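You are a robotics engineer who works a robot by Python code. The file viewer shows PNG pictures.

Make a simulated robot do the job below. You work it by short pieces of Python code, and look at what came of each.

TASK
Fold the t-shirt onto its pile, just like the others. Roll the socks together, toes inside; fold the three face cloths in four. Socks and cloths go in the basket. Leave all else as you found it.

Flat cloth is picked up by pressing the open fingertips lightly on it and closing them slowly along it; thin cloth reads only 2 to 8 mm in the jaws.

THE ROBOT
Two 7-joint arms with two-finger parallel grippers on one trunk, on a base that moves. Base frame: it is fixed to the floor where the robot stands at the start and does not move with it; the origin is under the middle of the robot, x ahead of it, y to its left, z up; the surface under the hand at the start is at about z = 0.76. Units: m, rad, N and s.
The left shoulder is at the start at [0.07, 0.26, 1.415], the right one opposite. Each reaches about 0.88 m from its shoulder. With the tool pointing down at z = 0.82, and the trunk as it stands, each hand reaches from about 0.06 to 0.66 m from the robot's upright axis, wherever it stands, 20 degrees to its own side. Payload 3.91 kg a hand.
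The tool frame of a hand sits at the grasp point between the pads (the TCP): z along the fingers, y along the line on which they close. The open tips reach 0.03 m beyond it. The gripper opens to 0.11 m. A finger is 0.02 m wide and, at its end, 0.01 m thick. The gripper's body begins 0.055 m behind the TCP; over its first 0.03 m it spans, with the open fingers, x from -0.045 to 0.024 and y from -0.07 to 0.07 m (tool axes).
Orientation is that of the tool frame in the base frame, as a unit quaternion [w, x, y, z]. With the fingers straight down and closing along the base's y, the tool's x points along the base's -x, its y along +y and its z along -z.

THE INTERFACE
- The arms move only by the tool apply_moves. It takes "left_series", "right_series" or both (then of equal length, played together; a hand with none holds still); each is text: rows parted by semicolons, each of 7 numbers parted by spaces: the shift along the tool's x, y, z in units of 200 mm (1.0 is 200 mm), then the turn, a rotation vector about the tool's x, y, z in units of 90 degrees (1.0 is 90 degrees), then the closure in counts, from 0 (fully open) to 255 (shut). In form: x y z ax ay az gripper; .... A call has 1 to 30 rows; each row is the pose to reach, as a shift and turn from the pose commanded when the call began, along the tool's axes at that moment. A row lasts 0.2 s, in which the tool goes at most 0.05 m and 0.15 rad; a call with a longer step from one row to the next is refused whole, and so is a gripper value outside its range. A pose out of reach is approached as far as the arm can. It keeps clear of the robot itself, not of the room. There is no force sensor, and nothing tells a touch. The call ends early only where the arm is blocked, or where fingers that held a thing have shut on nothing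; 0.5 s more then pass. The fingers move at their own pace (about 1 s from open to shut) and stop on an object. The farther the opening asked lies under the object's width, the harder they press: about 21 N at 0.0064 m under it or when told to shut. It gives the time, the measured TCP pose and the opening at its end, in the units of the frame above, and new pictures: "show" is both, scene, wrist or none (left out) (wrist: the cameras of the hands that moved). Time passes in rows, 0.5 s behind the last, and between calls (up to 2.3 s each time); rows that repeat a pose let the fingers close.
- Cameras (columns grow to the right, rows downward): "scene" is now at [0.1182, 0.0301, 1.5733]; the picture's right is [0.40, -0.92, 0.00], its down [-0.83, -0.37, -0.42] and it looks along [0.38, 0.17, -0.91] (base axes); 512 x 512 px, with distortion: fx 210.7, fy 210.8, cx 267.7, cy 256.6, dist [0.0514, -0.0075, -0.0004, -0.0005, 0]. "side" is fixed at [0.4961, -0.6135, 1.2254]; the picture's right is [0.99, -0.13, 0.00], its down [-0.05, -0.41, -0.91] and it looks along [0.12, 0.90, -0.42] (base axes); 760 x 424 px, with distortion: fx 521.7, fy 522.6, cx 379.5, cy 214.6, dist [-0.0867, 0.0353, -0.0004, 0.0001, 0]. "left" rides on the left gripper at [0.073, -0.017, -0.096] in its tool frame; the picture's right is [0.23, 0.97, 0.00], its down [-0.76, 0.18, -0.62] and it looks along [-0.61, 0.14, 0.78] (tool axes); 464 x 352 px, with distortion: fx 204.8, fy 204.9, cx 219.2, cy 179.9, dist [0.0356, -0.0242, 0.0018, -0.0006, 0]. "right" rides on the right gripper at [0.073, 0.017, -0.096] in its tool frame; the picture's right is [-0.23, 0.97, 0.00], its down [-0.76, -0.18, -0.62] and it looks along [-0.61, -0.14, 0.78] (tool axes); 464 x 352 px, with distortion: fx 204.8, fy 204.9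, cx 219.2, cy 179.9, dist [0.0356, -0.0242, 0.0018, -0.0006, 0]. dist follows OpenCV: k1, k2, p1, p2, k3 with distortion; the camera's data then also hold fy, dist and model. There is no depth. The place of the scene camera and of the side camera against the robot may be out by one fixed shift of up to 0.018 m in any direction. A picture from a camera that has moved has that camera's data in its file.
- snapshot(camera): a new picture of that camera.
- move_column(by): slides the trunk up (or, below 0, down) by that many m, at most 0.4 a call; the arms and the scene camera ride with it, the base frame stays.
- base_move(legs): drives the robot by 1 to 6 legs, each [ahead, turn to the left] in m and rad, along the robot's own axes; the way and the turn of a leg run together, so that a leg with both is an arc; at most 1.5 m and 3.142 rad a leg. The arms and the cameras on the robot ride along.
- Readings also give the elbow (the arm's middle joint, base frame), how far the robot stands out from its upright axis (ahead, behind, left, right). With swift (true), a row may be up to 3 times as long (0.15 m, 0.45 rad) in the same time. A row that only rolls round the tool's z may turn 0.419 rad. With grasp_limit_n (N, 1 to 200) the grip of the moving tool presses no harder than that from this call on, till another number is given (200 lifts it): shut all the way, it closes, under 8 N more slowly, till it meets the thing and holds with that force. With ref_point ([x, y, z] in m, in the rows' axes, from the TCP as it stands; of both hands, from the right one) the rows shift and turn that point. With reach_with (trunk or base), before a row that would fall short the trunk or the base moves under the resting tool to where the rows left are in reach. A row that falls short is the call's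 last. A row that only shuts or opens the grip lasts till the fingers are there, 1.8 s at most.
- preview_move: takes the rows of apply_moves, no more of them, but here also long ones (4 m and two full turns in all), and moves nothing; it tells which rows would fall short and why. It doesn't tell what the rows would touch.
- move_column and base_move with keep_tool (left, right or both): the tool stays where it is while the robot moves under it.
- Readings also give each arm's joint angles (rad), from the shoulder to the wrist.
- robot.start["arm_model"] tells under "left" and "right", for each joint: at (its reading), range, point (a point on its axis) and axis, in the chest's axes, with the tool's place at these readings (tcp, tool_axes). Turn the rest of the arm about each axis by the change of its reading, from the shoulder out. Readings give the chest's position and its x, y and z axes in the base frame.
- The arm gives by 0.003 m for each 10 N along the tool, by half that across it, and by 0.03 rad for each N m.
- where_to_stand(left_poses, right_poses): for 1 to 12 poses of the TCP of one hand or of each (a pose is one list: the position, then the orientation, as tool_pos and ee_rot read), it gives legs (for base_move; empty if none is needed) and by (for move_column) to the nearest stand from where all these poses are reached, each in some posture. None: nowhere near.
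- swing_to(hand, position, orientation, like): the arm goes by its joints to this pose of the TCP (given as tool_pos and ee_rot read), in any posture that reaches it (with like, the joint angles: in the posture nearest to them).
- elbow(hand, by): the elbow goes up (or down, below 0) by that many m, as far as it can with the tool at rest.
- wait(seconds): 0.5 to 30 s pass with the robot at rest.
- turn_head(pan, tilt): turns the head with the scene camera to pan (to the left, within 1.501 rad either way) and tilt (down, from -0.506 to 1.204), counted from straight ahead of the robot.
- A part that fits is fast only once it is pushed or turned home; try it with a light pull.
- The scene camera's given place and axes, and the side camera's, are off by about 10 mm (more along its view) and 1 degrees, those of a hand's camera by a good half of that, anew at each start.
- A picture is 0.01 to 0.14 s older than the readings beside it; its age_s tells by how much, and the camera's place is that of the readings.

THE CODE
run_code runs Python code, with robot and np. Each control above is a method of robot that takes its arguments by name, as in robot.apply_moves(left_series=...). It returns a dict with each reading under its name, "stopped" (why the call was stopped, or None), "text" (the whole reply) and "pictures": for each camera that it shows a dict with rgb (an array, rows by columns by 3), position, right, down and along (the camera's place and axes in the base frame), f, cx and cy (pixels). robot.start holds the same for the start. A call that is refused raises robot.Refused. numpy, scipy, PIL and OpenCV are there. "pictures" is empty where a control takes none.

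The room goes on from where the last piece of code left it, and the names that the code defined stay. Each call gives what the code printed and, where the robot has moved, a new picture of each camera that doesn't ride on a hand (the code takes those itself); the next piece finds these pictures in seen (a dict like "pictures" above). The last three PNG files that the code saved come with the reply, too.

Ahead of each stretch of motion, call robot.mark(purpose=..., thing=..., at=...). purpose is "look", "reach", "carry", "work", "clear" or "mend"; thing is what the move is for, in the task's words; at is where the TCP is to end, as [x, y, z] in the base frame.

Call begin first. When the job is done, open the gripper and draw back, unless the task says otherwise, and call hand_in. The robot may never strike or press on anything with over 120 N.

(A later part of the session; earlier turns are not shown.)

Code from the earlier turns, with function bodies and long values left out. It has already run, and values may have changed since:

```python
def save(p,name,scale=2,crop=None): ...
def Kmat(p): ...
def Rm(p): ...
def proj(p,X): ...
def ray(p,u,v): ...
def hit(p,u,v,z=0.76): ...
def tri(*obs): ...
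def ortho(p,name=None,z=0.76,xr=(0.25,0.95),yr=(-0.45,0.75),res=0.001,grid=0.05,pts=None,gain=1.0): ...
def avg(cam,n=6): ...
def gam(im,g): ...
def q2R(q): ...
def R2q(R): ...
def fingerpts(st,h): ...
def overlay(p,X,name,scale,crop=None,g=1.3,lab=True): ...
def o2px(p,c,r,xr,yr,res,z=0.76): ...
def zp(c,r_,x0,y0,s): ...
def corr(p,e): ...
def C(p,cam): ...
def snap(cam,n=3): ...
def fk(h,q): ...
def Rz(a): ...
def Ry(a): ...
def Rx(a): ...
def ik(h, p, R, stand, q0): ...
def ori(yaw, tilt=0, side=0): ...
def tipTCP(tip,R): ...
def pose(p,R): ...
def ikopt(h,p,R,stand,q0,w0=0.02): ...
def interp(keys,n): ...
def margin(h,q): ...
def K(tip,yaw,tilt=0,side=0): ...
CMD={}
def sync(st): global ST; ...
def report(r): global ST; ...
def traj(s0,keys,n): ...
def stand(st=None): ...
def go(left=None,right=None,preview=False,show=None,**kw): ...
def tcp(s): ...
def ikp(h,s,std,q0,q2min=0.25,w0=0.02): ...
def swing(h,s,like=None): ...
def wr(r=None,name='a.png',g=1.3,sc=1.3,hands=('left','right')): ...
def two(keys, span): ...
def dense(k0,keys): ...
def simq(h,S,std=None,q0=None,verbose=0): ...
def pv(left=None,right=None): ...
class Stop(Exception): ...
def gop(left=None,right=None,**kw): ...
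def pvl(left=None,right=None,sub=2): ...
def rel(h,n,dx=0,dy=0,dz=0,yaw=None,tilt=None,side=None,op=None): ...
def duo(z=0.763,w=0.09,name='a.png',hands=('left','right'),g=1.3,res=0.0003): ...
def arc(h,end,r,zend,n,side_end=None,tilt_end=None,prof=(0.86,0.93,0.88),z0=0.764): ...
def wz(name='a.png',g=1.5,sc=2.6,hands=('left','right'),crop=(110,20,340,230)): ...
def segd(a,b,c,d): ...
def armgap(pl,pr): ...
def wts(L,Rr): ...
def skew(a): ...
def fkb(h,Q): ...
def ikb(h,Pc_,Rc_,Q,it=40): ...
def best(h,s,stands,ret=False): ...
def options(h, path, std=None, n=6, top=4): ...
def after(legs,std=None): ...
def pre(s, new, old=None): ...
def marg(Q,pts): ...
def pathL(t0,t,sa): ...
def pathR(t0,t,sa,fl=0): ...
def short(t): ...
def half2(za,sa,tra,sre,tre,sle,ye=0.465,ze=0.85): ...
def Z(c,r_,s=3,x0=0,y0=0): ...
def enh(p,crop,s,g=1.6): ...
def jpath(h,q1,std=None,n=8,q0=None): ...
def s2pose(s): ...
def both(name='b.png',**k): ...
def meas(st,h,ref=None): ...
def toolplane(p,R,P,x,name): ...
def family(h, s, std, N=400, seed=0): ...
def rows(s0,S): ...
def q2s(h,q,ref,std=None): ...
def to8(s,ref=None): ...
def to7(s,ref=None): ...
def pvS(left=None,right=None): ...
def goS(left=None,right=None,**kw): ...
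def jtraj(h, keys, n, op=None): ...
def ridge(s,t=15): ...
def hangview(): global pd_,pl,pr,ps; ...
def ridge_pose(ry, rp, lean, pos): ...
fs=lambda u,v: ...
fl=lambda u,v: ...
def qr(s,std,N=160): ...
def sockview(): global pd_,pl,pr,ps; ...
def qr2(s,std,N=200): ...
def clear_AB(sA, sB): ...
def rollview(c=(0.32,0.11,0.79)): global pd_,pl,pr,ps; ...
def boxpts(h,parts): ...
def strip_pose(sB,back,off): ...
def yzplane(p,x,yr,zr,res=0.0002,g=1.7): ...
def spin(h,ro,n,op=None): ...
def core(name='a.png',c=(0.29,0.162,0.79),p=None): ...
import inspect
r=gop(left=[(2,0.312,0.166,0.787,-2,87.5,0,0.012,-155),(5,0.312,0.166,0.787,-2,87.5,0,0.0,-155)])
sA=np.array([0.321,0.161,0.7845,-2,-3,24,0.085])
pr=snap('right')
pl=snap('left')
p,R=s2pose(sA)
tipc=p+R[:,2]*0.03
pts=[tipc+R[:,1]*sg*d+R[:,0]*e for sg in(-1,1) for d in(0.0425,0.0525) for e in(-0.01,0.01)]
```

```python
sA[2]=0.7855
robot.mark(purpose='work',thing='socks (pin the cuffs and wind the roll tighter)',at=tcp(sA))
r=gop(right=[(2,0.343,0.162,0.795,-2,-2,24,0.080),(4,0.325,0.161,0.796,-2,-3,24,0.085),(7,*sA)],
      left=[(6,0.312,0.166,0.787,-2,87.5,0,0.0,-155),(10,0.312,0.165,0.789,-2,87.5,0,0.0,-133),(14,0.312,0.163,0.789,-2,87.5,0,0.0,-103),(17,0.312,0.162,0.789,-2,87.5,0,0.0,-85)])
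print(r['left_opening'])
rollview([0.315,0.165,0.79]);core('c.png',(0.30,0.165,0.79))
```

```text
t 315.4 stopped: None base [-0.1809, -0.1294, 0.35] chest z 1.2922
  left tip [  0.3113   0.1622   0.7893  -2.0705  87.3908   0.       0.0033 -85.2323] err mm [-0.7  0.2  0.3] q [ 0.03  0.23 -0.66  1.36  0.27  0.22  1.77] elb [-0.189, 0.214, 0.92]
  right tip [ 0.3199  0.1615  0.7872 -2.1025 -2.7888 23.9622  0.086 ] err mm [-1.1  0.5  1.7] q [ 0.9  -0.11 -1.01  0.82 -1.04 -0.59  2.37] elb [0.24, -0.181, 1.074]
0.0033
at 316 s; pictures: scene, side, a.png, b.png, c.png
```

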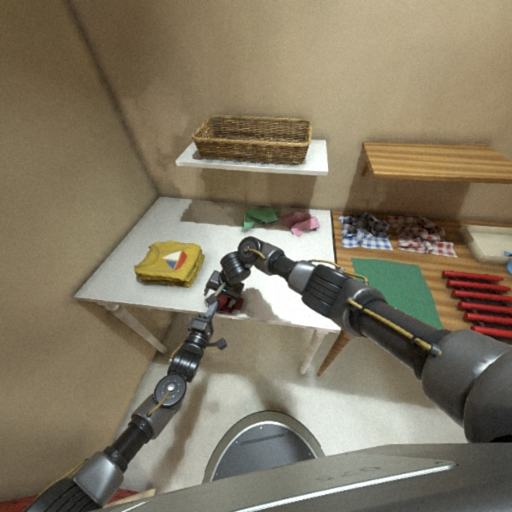

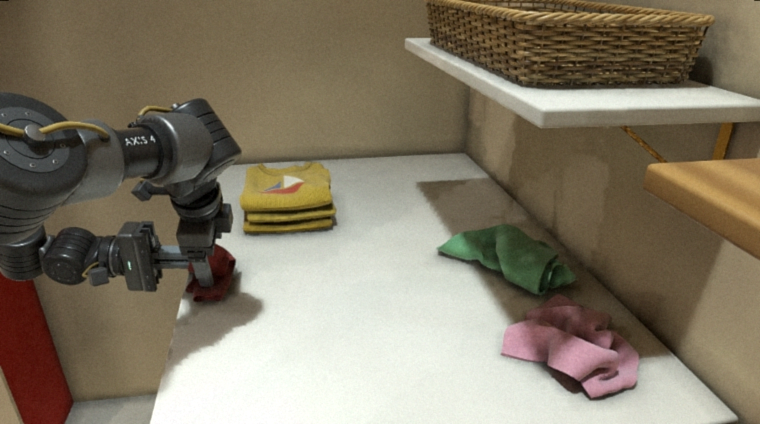

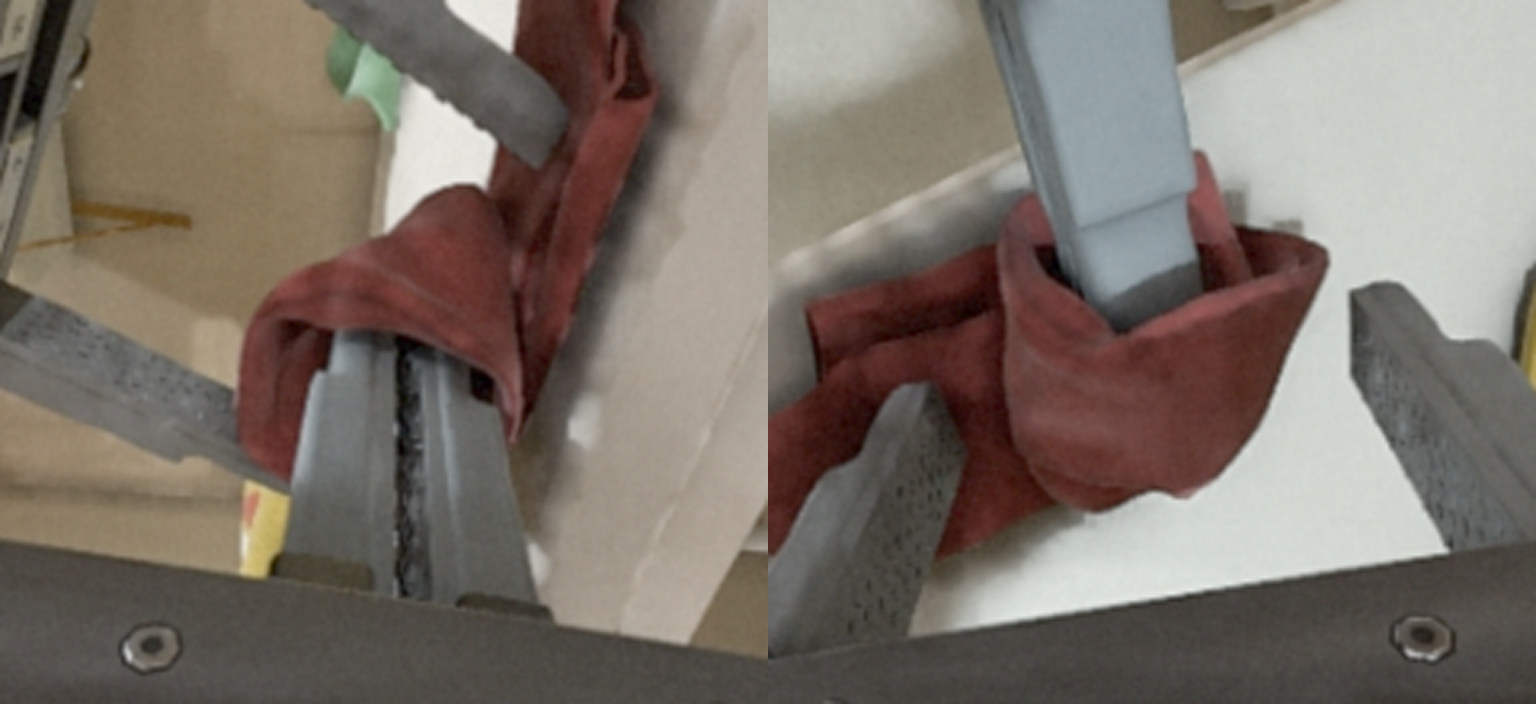

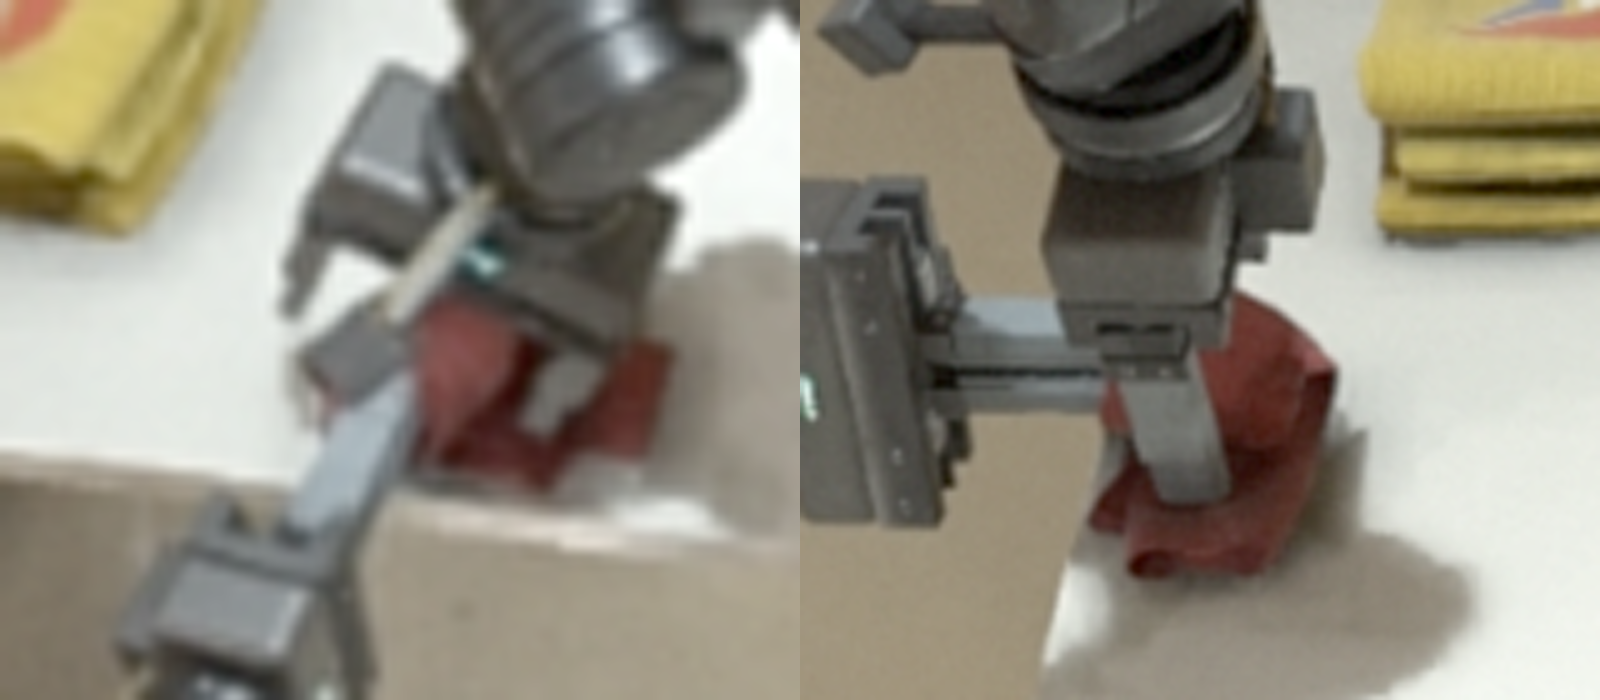

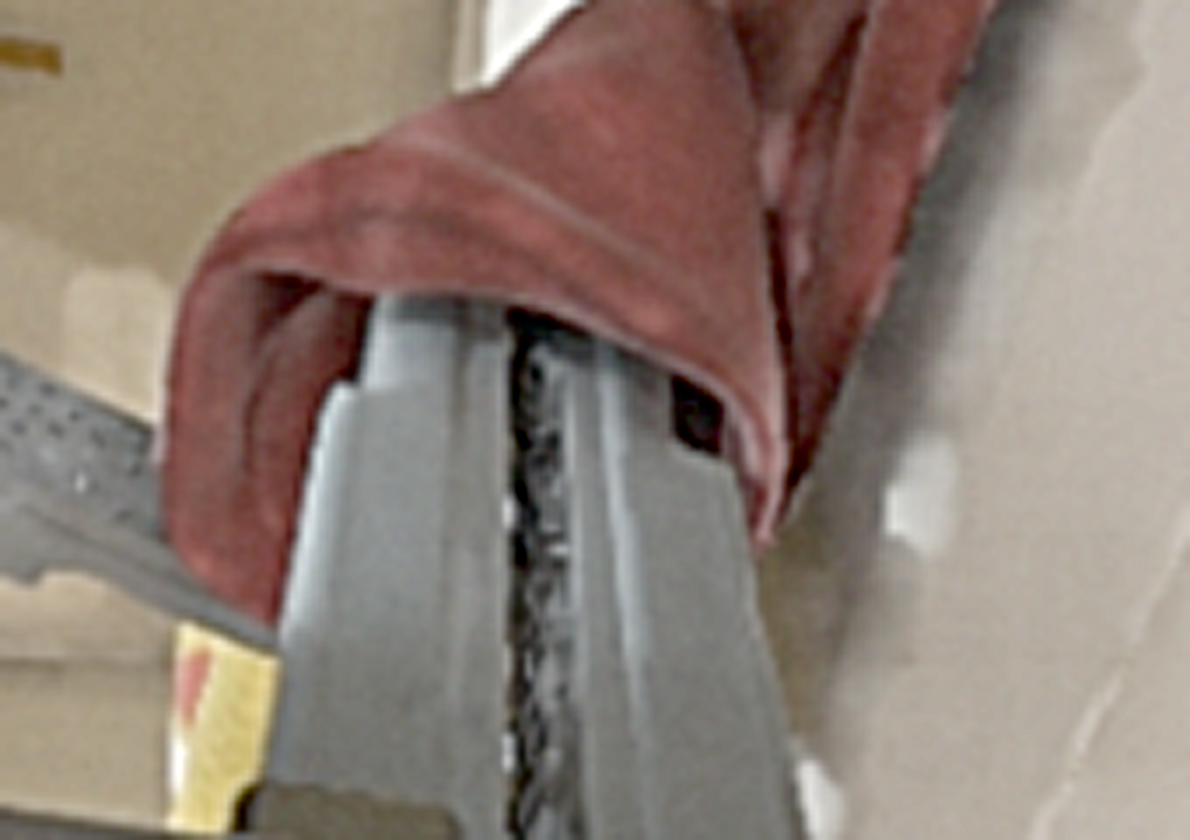

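```python
r=gop(left=[(3,0.312,0.1615,0.789,-2,87.5,0,0.0,-65),(6,0.312,0.161,0.788,-2,87.5,0,0.0,-45)])
print(r['left_opening'])
rollview([0.315,0.165,0.79])
```

```text
t 317.1 stopped: None base [-0.1809, -0.1294, 0.35] chest z 1.2927
  left tip [  0.3116   0.1615   0.7886  -1.9213  87.4619   0.       0.0033 -44.7588] err mm [-0.4  0.5  0.6] q [ 0.1   0.29 -0.85  1.34  0.45  0.18  1.18] elb [-0.176, 0.238, 0.927]
  right tip [ 0.3198  0.1613  0.7872 -2.1025 -2.7888 23.9622  0.0859] err mm [-1.2  0.3  1.7] q [ 0.9  -0.11 -1.01  0.82 -1.04 -0.59  2.36] elb [0.24, -0.181, 1.074]
0.0033
at 317 s; pictures: scene, side, a.png, b.png
```

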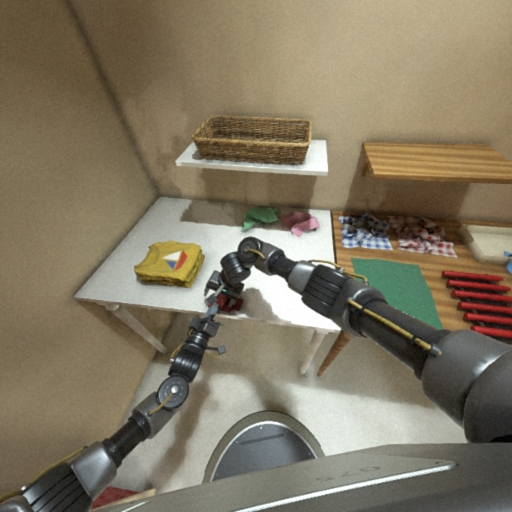

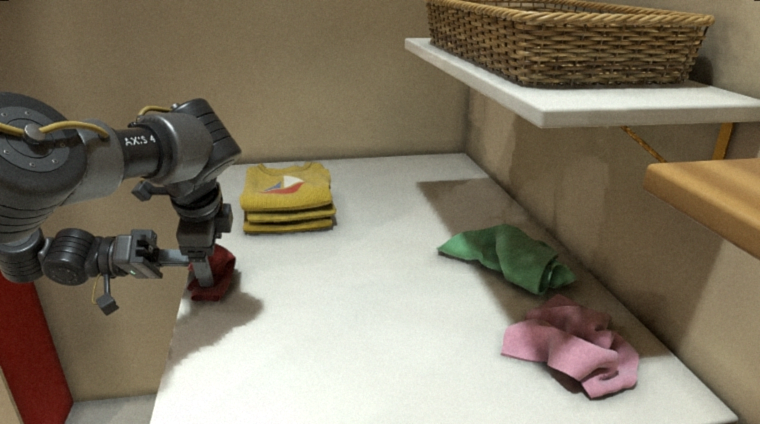

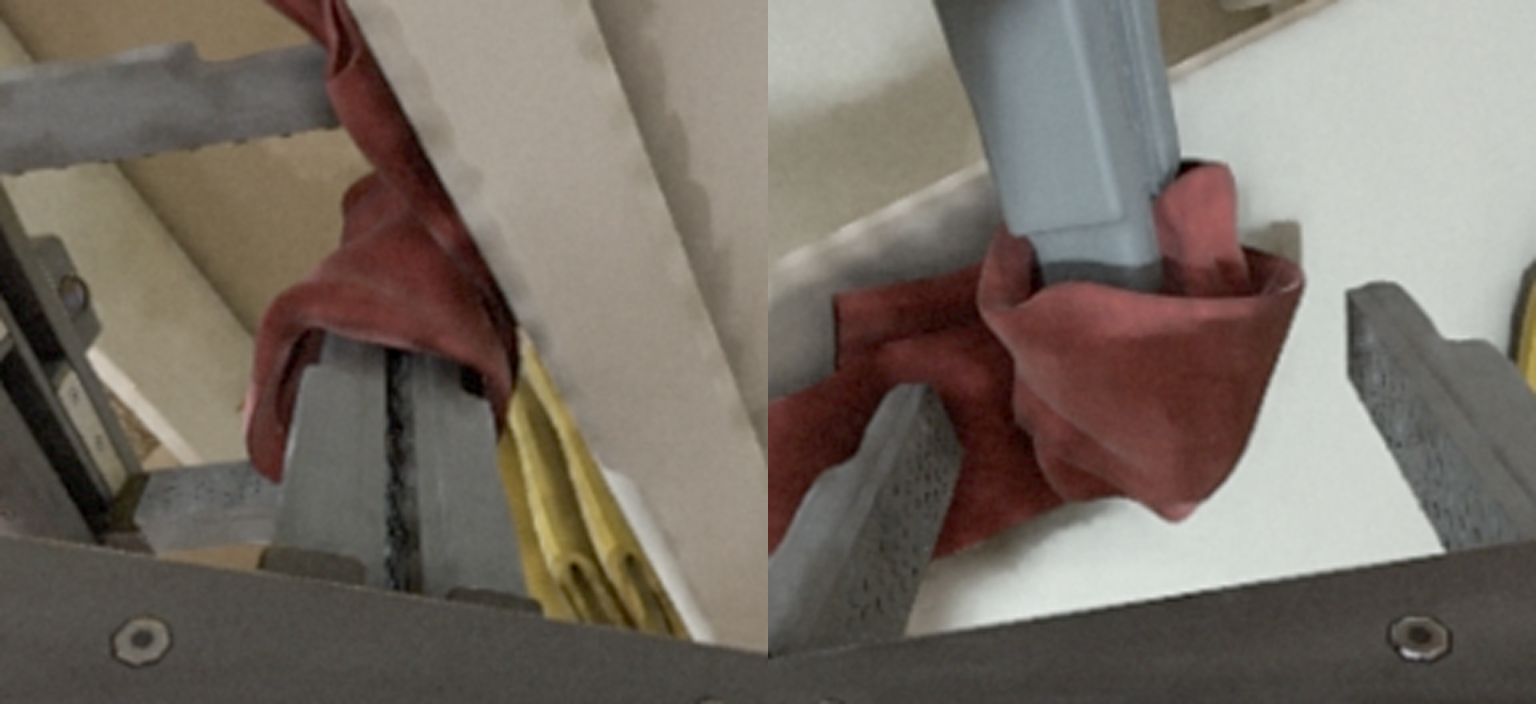

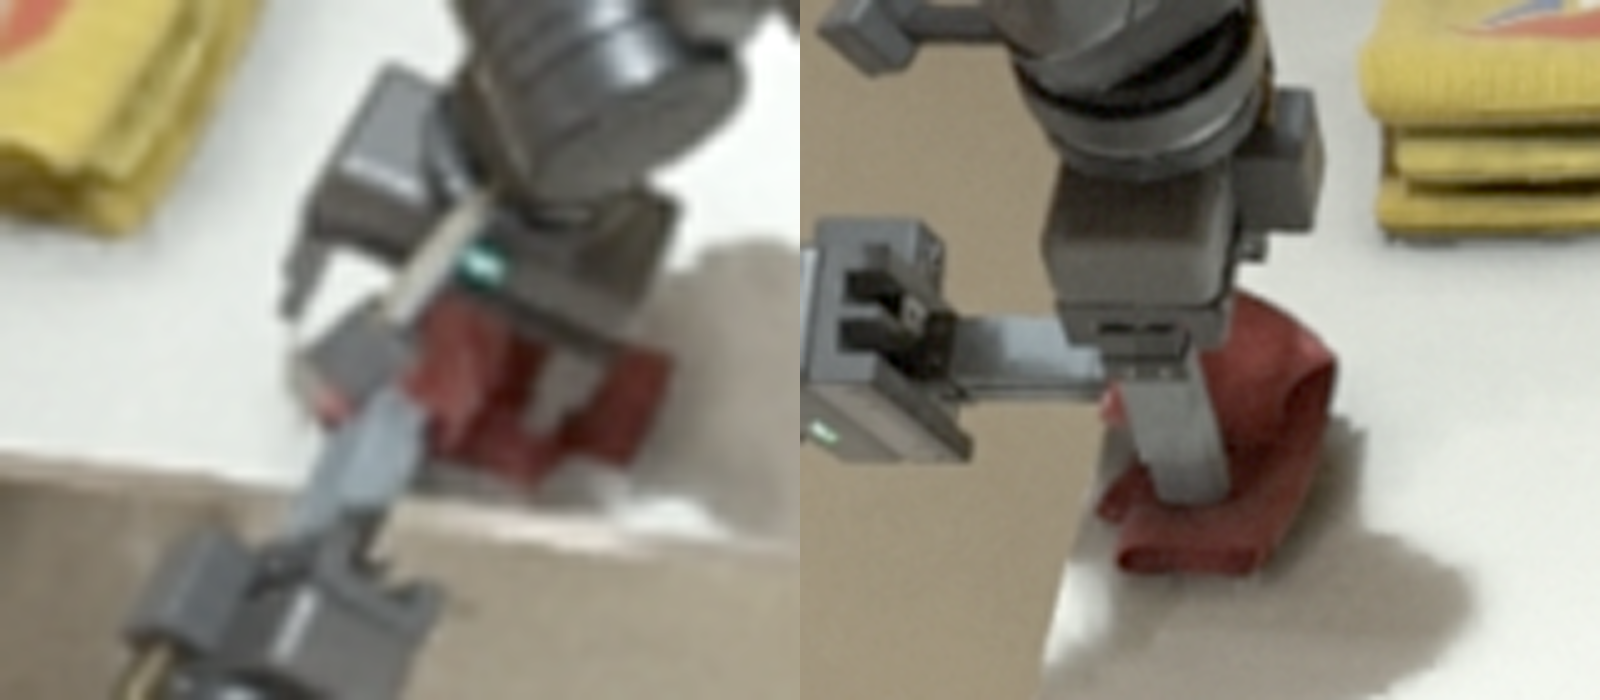

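```python
robot.mark(purpose='work',thing='socks (wind the cuffs onto the roll)',at=tcp(CMD['left']))
L=[(2,0.312,0.161,0.788,-2,87.5,0,0.0,-42),(6,0.312,0.161,0.788,-2,87.5,0,0.0,-15),(12,0.312,0.161,0.7885,-2,87.5,0,0.0,32),(17,0.312,0.161,0.7885,-2,87.5,0,0.0,70),(19,0.312,0.161,0.7885,-2,87.5,0,0.0,80)]
Rr=[(3,0.324,0.160,0.797,-2,-3,24,0.085),(19,0.324,0.160,0.797,-2,-3,24,0.085)]
S=go(L,Rr,preview=True)
print(min(clear_AB(a,b) for a,b in zip(S['right'],S['left'])))
r=gop(L,Rr)
print(r['left_opening'])
rollview([0.315,0.165,0.79])
```

```text
left max step [0.    0.143]
right max step [0.005 0.   ]
every row is in reach
0.02603861436162717
t 321.2 stopped: None base [-0.1809, -0.1294, 0.35] chest z 1.2921
  left tip [ 0.312   0.1614  0.7891 -1.7168 87.5064  0.      0.0032 79.8643] err mm [-0.   0.4  0.6] q [ 0.33  0.38 -1.4   1.27  0.87  0.01 -0.68] elb [-0.124, 0.286, 0.951]
  right tip [ 0.3232  0.1604  0.7978 -2.1025 -2.7888 23.9622  0.0862] err mm [-0.8  0.4  0.8] q [ 0.93 -0.1  -1.04  0.85 -1.07 -0.57  2.42] elb [0.247, -0.183, 1.081]
0.0032
at 321 s; pictures: scene, side, a.png, b.png
```

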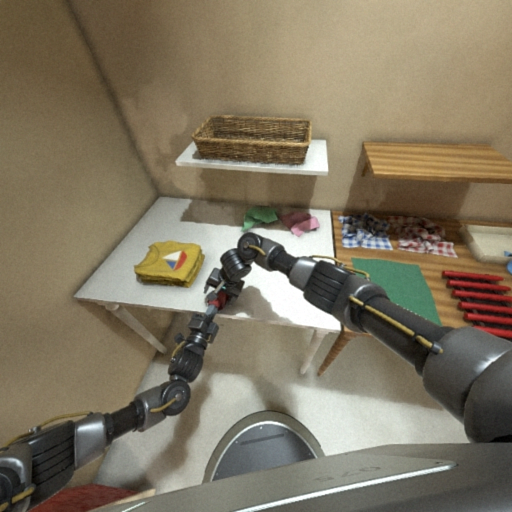

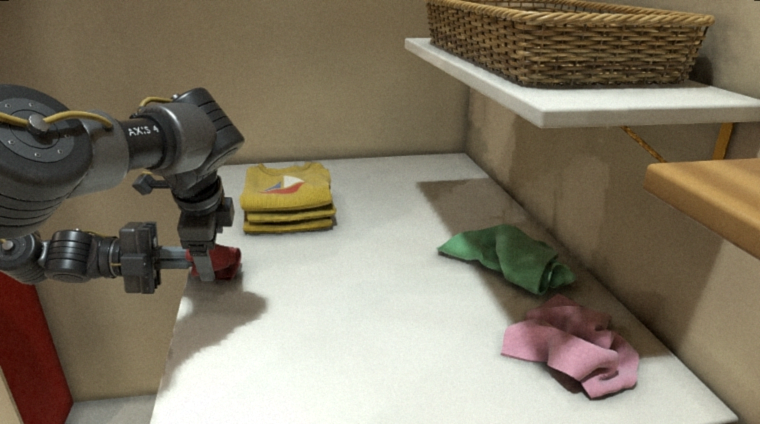

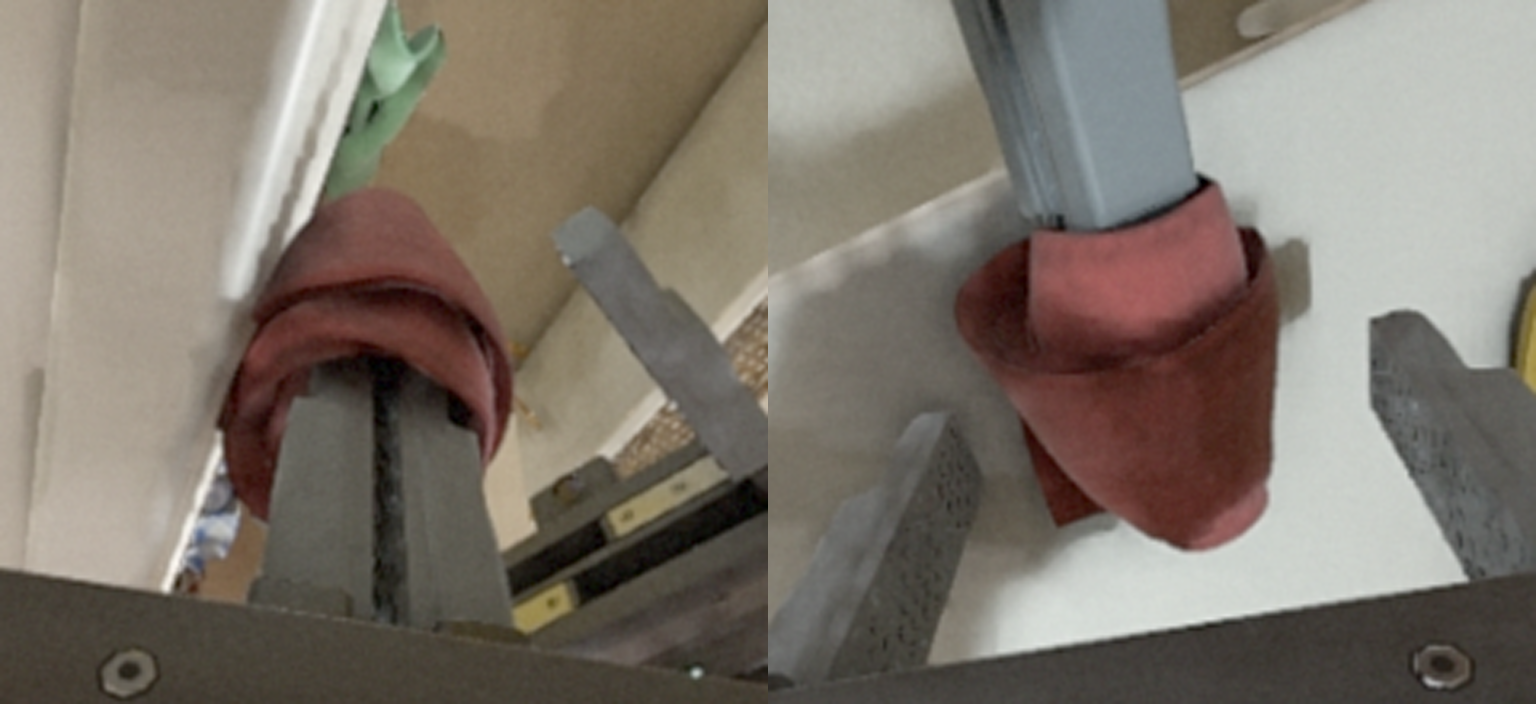

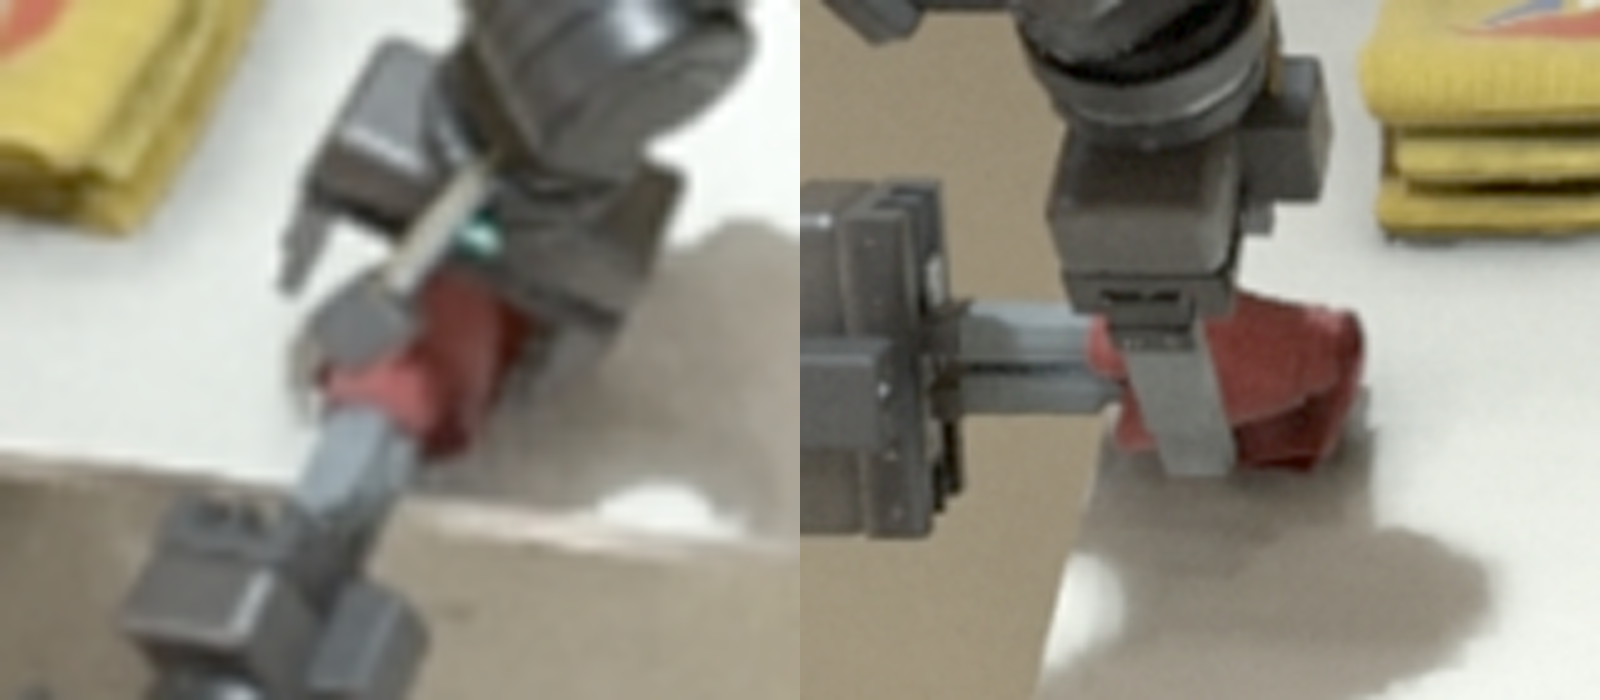

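```python
pr=avg('right');pl=avg('left');ps=avg('side')
A=ortho(pr,None,z=0.79,xr=(0.25,0.39),yr=(0.09,0.23),res=0.0002,grid=0.01,gain=1.5)
B=ortho(pr,None,z=0.763,xr=(0.25,0.39),yr=(0.09,0.23),res=0.0002,grid=0.01,gain=1.7)
from PIL import Image
def cat(ims,name):
    ims=[np.array(i) for i in ims];h=max(i.shape[0] for i in ims)
    ims=[np.pad(i,((0,h-i.shape[0]),(0,0),(0,0))) for i in ims]
    Image.fromarray(np.hstack(ims).astype(np.uint8)).save(name)
print(type(A))
cat([A,B],'a.png')
core('b.png',(0.30,0.161,0.79),pl)
u=proj(ps,np.array([[0.32,0.161,0.785]]))[0];print(u)
im=gam(ps['rgb'],1.7)
Image.fromarray(np.array(im).astype(np.uint8)).crop((int(u[0])-50,int(u[1])-40,int(u[0])+50,int(u[1])+30)).resize((1100,770),Image.BICUBIC).save('c.png')
```

```text
<class 'numpy.ndarray'>
[215.8079 268.3985]
at 321 s; pictures: a.png, b.png, c.png
```

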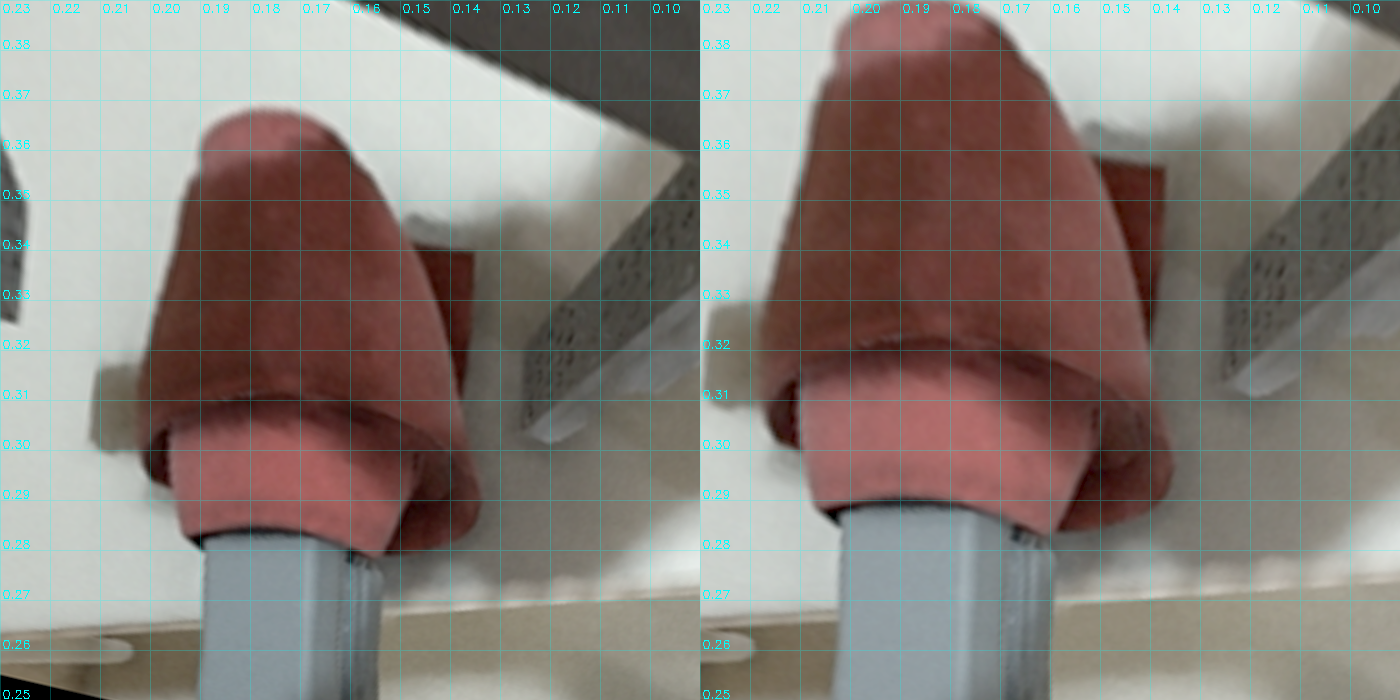

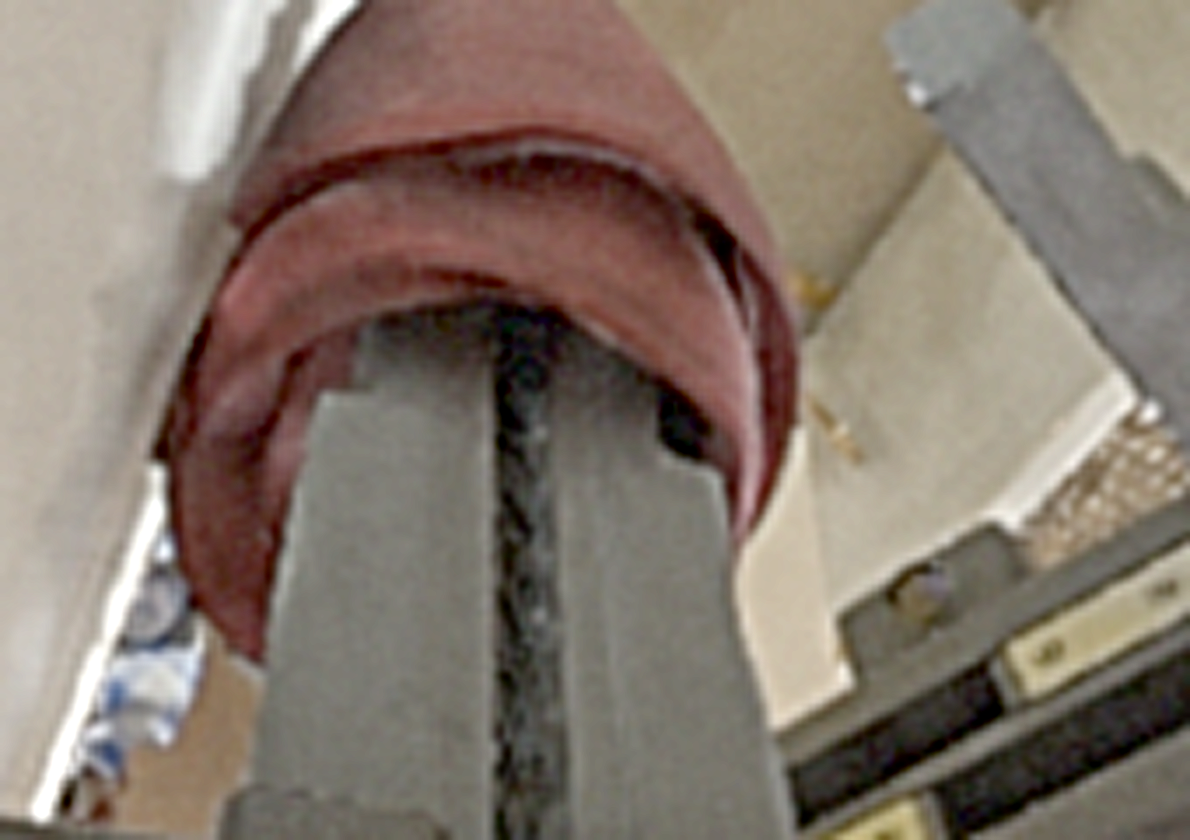

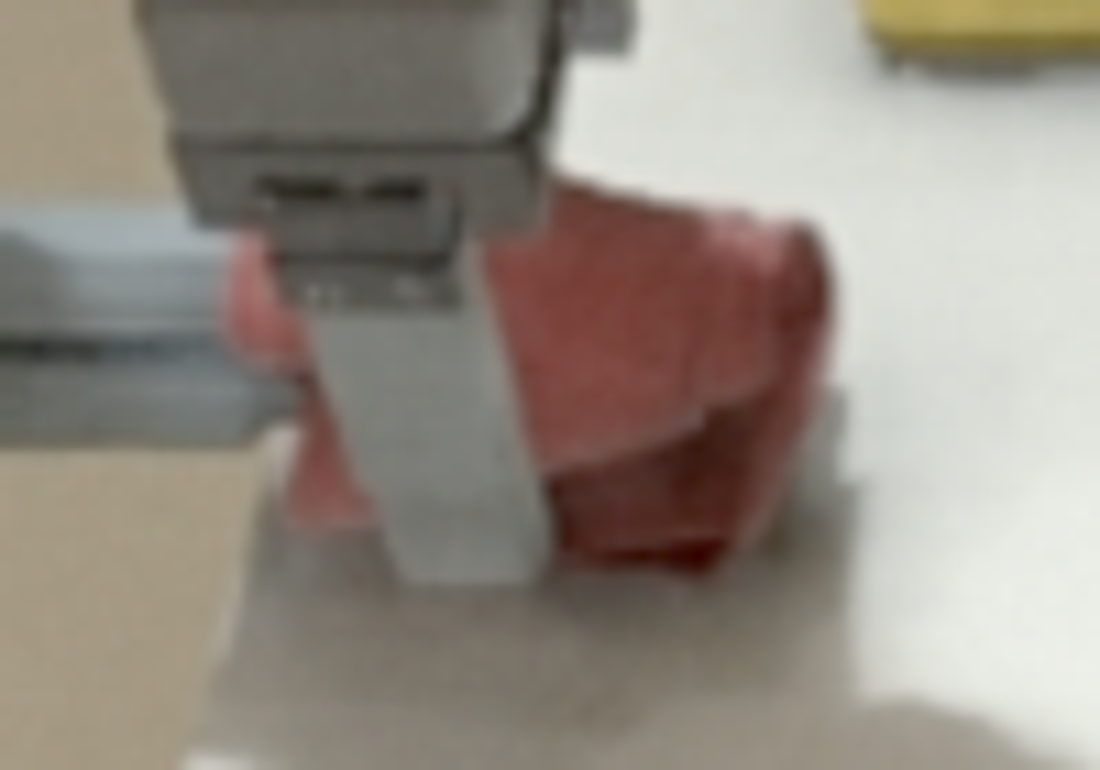

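```python
robot.mark(purpose='reach',thing='rolled socks',at=tcp([0.327,0.168,0.779,-2,-4,24,0.0]))
L=[(3,0.312,0.161,0.7885,-2,87.5,0,0.0,92),(10,0.312,0.162,0.7895,-2,87.5,0,0.0,92)]
Rr=[(2,0.326,0.163,0.790,-2,-4,24,0.062),(4,0.327,0.167,0.782,-2,-4,24,0.046),(7,0.327,0.168,0.779,-2,-4,24,0.022),(10,0.327,0.168,0.779,-2,-4,24,0.006)]
S=go(L,Rr,preview=True)
print(min(clear_AB(a,b) for a,b in zip(S['right'],S['left'])))
r=gop(L,Rr)
print(r['left_opening'],r['right_opening'])
rollview([0.315,0.165,0.79]);core('c.png',(0.30,0.161,0.79))
```

```text
left max step [0.    0.093]
right max step [0.005 0.01 ]
every row is in reach
0.020522803612489014
t 323.5 stopped: stopped in row 6 (right hand): the held thing left the tool; the commanded pose is now the measured one base [-0.1809, -0.1294, 0.35] chest z 1.292
  left tip [ 0.3107  0.1629  0.7884 -1.5055 87.3965  0.      0.0031 91.8573] err mm [-1.3  0.9 -1.1] q [ 0.35  0.38 -1.44  1.26  0.9  -0.01 -0.86] elb [-0.121, 0.289, 0.953]
  right tip [ 0.3277  0.1679  0.7814 -1.9219 -4.1628 24.1917  0.0277] err mm [ 0.7 -0.1  2.4] q [ 0.94 -0.15 -1.04  0.69 -1.01 -0.5   2.32] elb [0.24, -0.166, 1.087]
t: 323.5
left_tool_pos: [0.2807, 0.1637, 0.7898]
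left_ee_rot: [0.487, 0.526, 0.496, 0.49]
left_opening: 0.0031
left_joint angles: [0.349, 0.384, -1.438, 1.264, 0.904, -0.009, -0.862]
left_elbow: [-0.121, 0.289, 0.953]
right_tool_pos: [0.3293, 0.1555, 0.8087]
right_ee_rot: [-0.032, 0.024, 0.977, 0.21]
right_opening: 0.0277
right_joint angles: [0.944, -0.147, -1.045, 0.686, -1.012, -0.496, 2.32]
right_elbow: [0.24, -0.166, 1.087]
left joints allow a turn about the tool's z of: [2.443, -4.887]
right joints allow a turn about the tool's z of: [1.222, -6.283]
trunk travel left (down, up): [-0.802, 0.138]
robot x, y, heading: [-0.1809, -0.1294, 0.35]
stands out: [0.62, 0.28, 0.45, 0.32]
chest position: [-0.1768, -0.1292, 1.292]
chest axes: [[0.9384, 0.3456, -0.0002], [-0.3456, 0.9384, -0.0001], [0.0001, 0.0001, 1.0]]
head pan, tilt: [-0.148, 0.848]
stopped in row 6 (right hand): the held thing left the tool; the commanded pose is now the measured one
Traceback (most recent call last):
  File "code162", line 7, in <module>
    r=gop(L,Rr)
  File "code24", line 15, in gop
    if r['stopped']: raise Stop(r['stopped'])
                     ^^^^^^^^^^^^^^^^^^^^^^^^
Stop: stopped in row 6 (right hand): the held thing left the tool; the commanded pose is now the measured one
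at 324 s; pictures: scene, side
```

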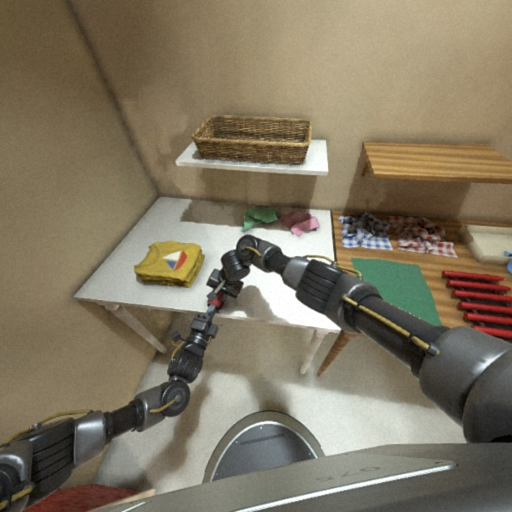

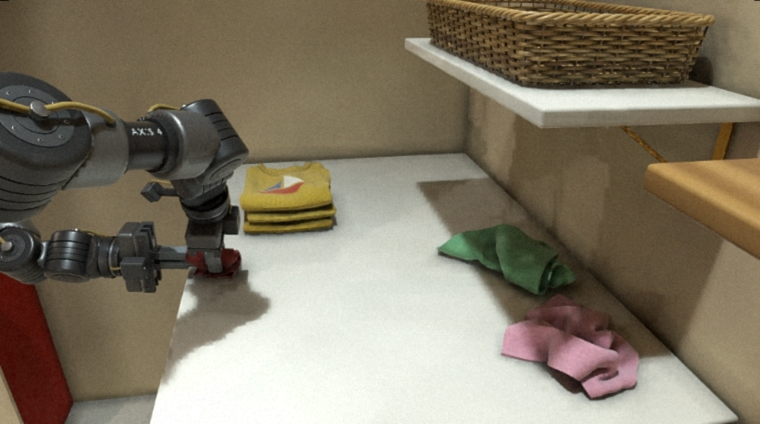

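```python
print(CMD)
rollview([0.315,0.165,0.79]);core('c.png',(0.30,0.161,0.79))
```

```text
{'left': array([ 0.3107,  0.1629,  0.7884, -1.5055, 87.3965,  0.    ,  0.    , 91.8573]), 'right': array([ 0.3277,  0.1679,  0.7814, -1.9219, -4.1628, 24.1917,  0.006 ])}
at 324 s; pictures: a.png, b.png, c.png
```

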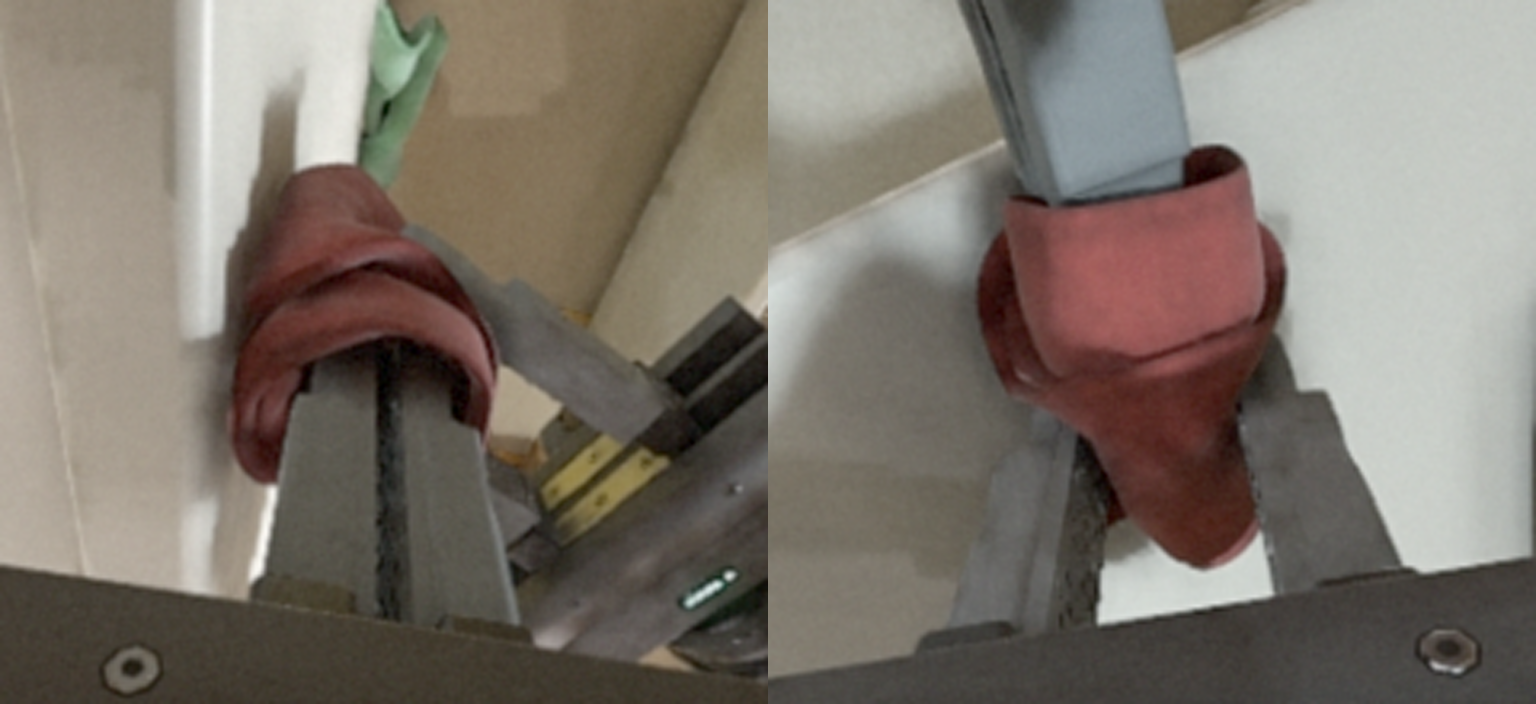

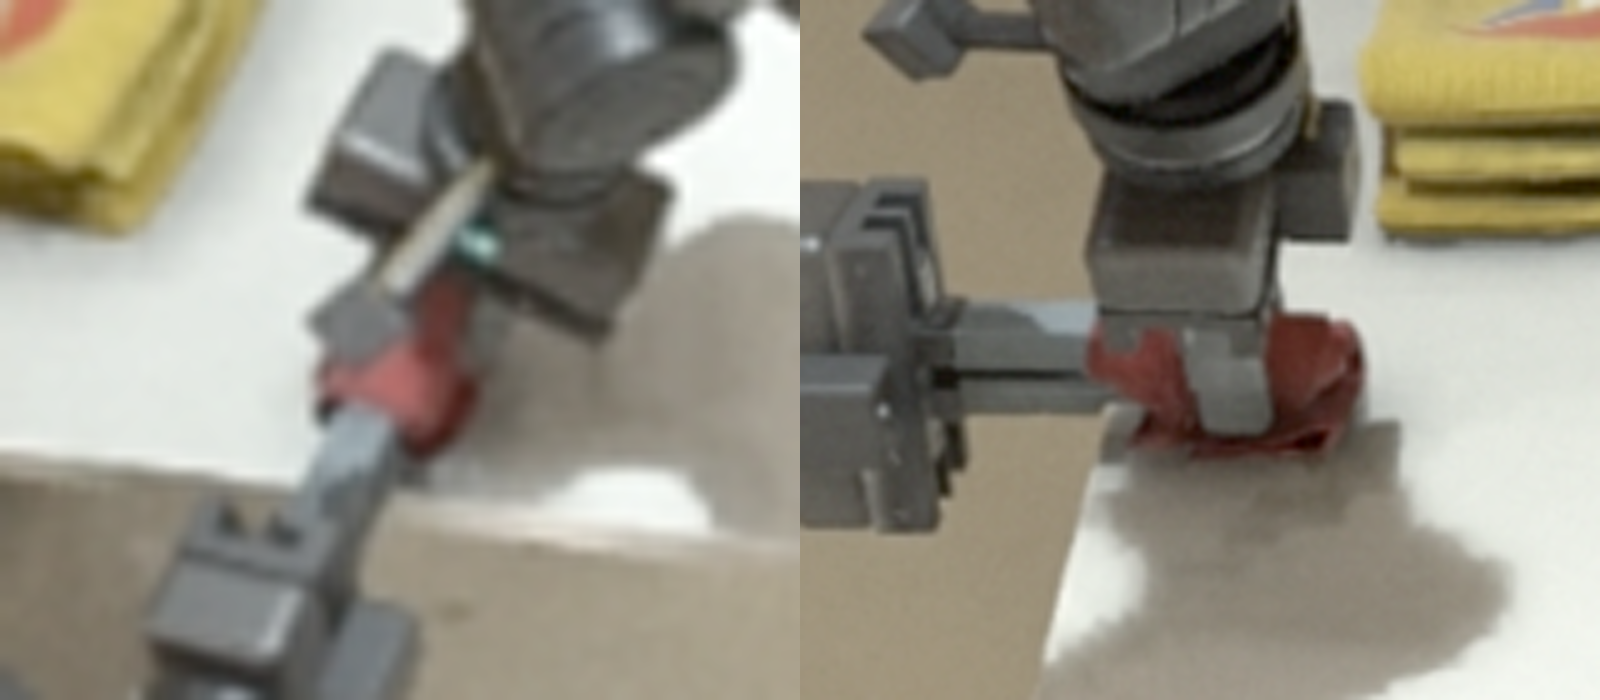

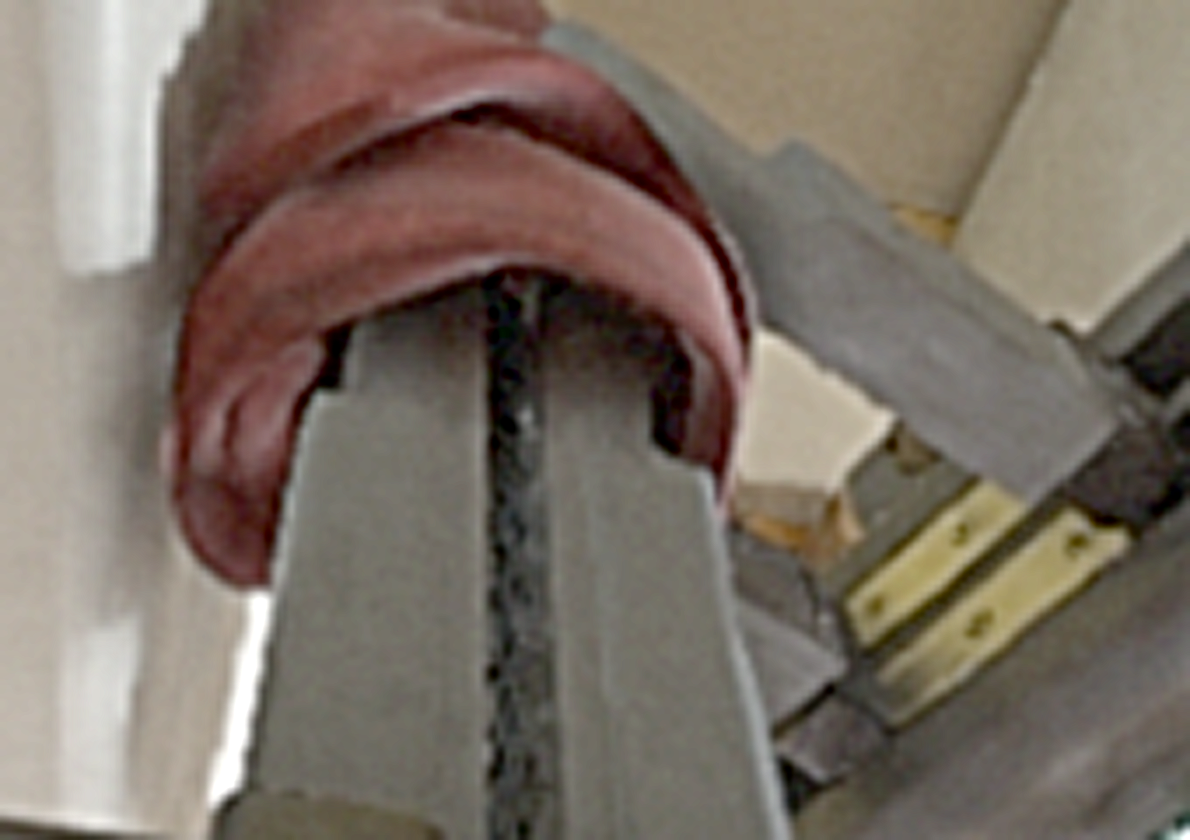

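```python
CMD['right'][6]=0.028
r=go(right=[(2,0.3283,0.168,0.781,-2,-4,24,0.016),(4,0.3283,0.168,0.781,-2,-4,24,0.010)])
print(r['left_opening'],r['right_opening'])
rollview([0.315,0.165,0.79])
```

```text
t 325.1 stopped: None base [-0.1809, -0.1294, 0.35] chest z 1.292
  left tip [ 0.3101  0.1645  0.7887 -1.2186 87.3457  0.      0.0032 91.8051] err mm [-0.6  1.6  0.3] q [ 0.35  0.38 -1.44  1.26  0.91 -0.01 -0.86] elb [-0.121, 0.289, 0.953]
  right tip [ 0.3287  0.1663  0.7805 -2.285  -3.6394 23.6043  0.0147] err mm [ 0.4 -1.7 -0.5] q [ 0.94 -0.15 -1.05  0.69 -1.01 -0.51  2.33] elb [0.24, -0.166, 1.087]
0.0032 0.0147
at 325 s; pictures: scene, side, a.png, b.png
```

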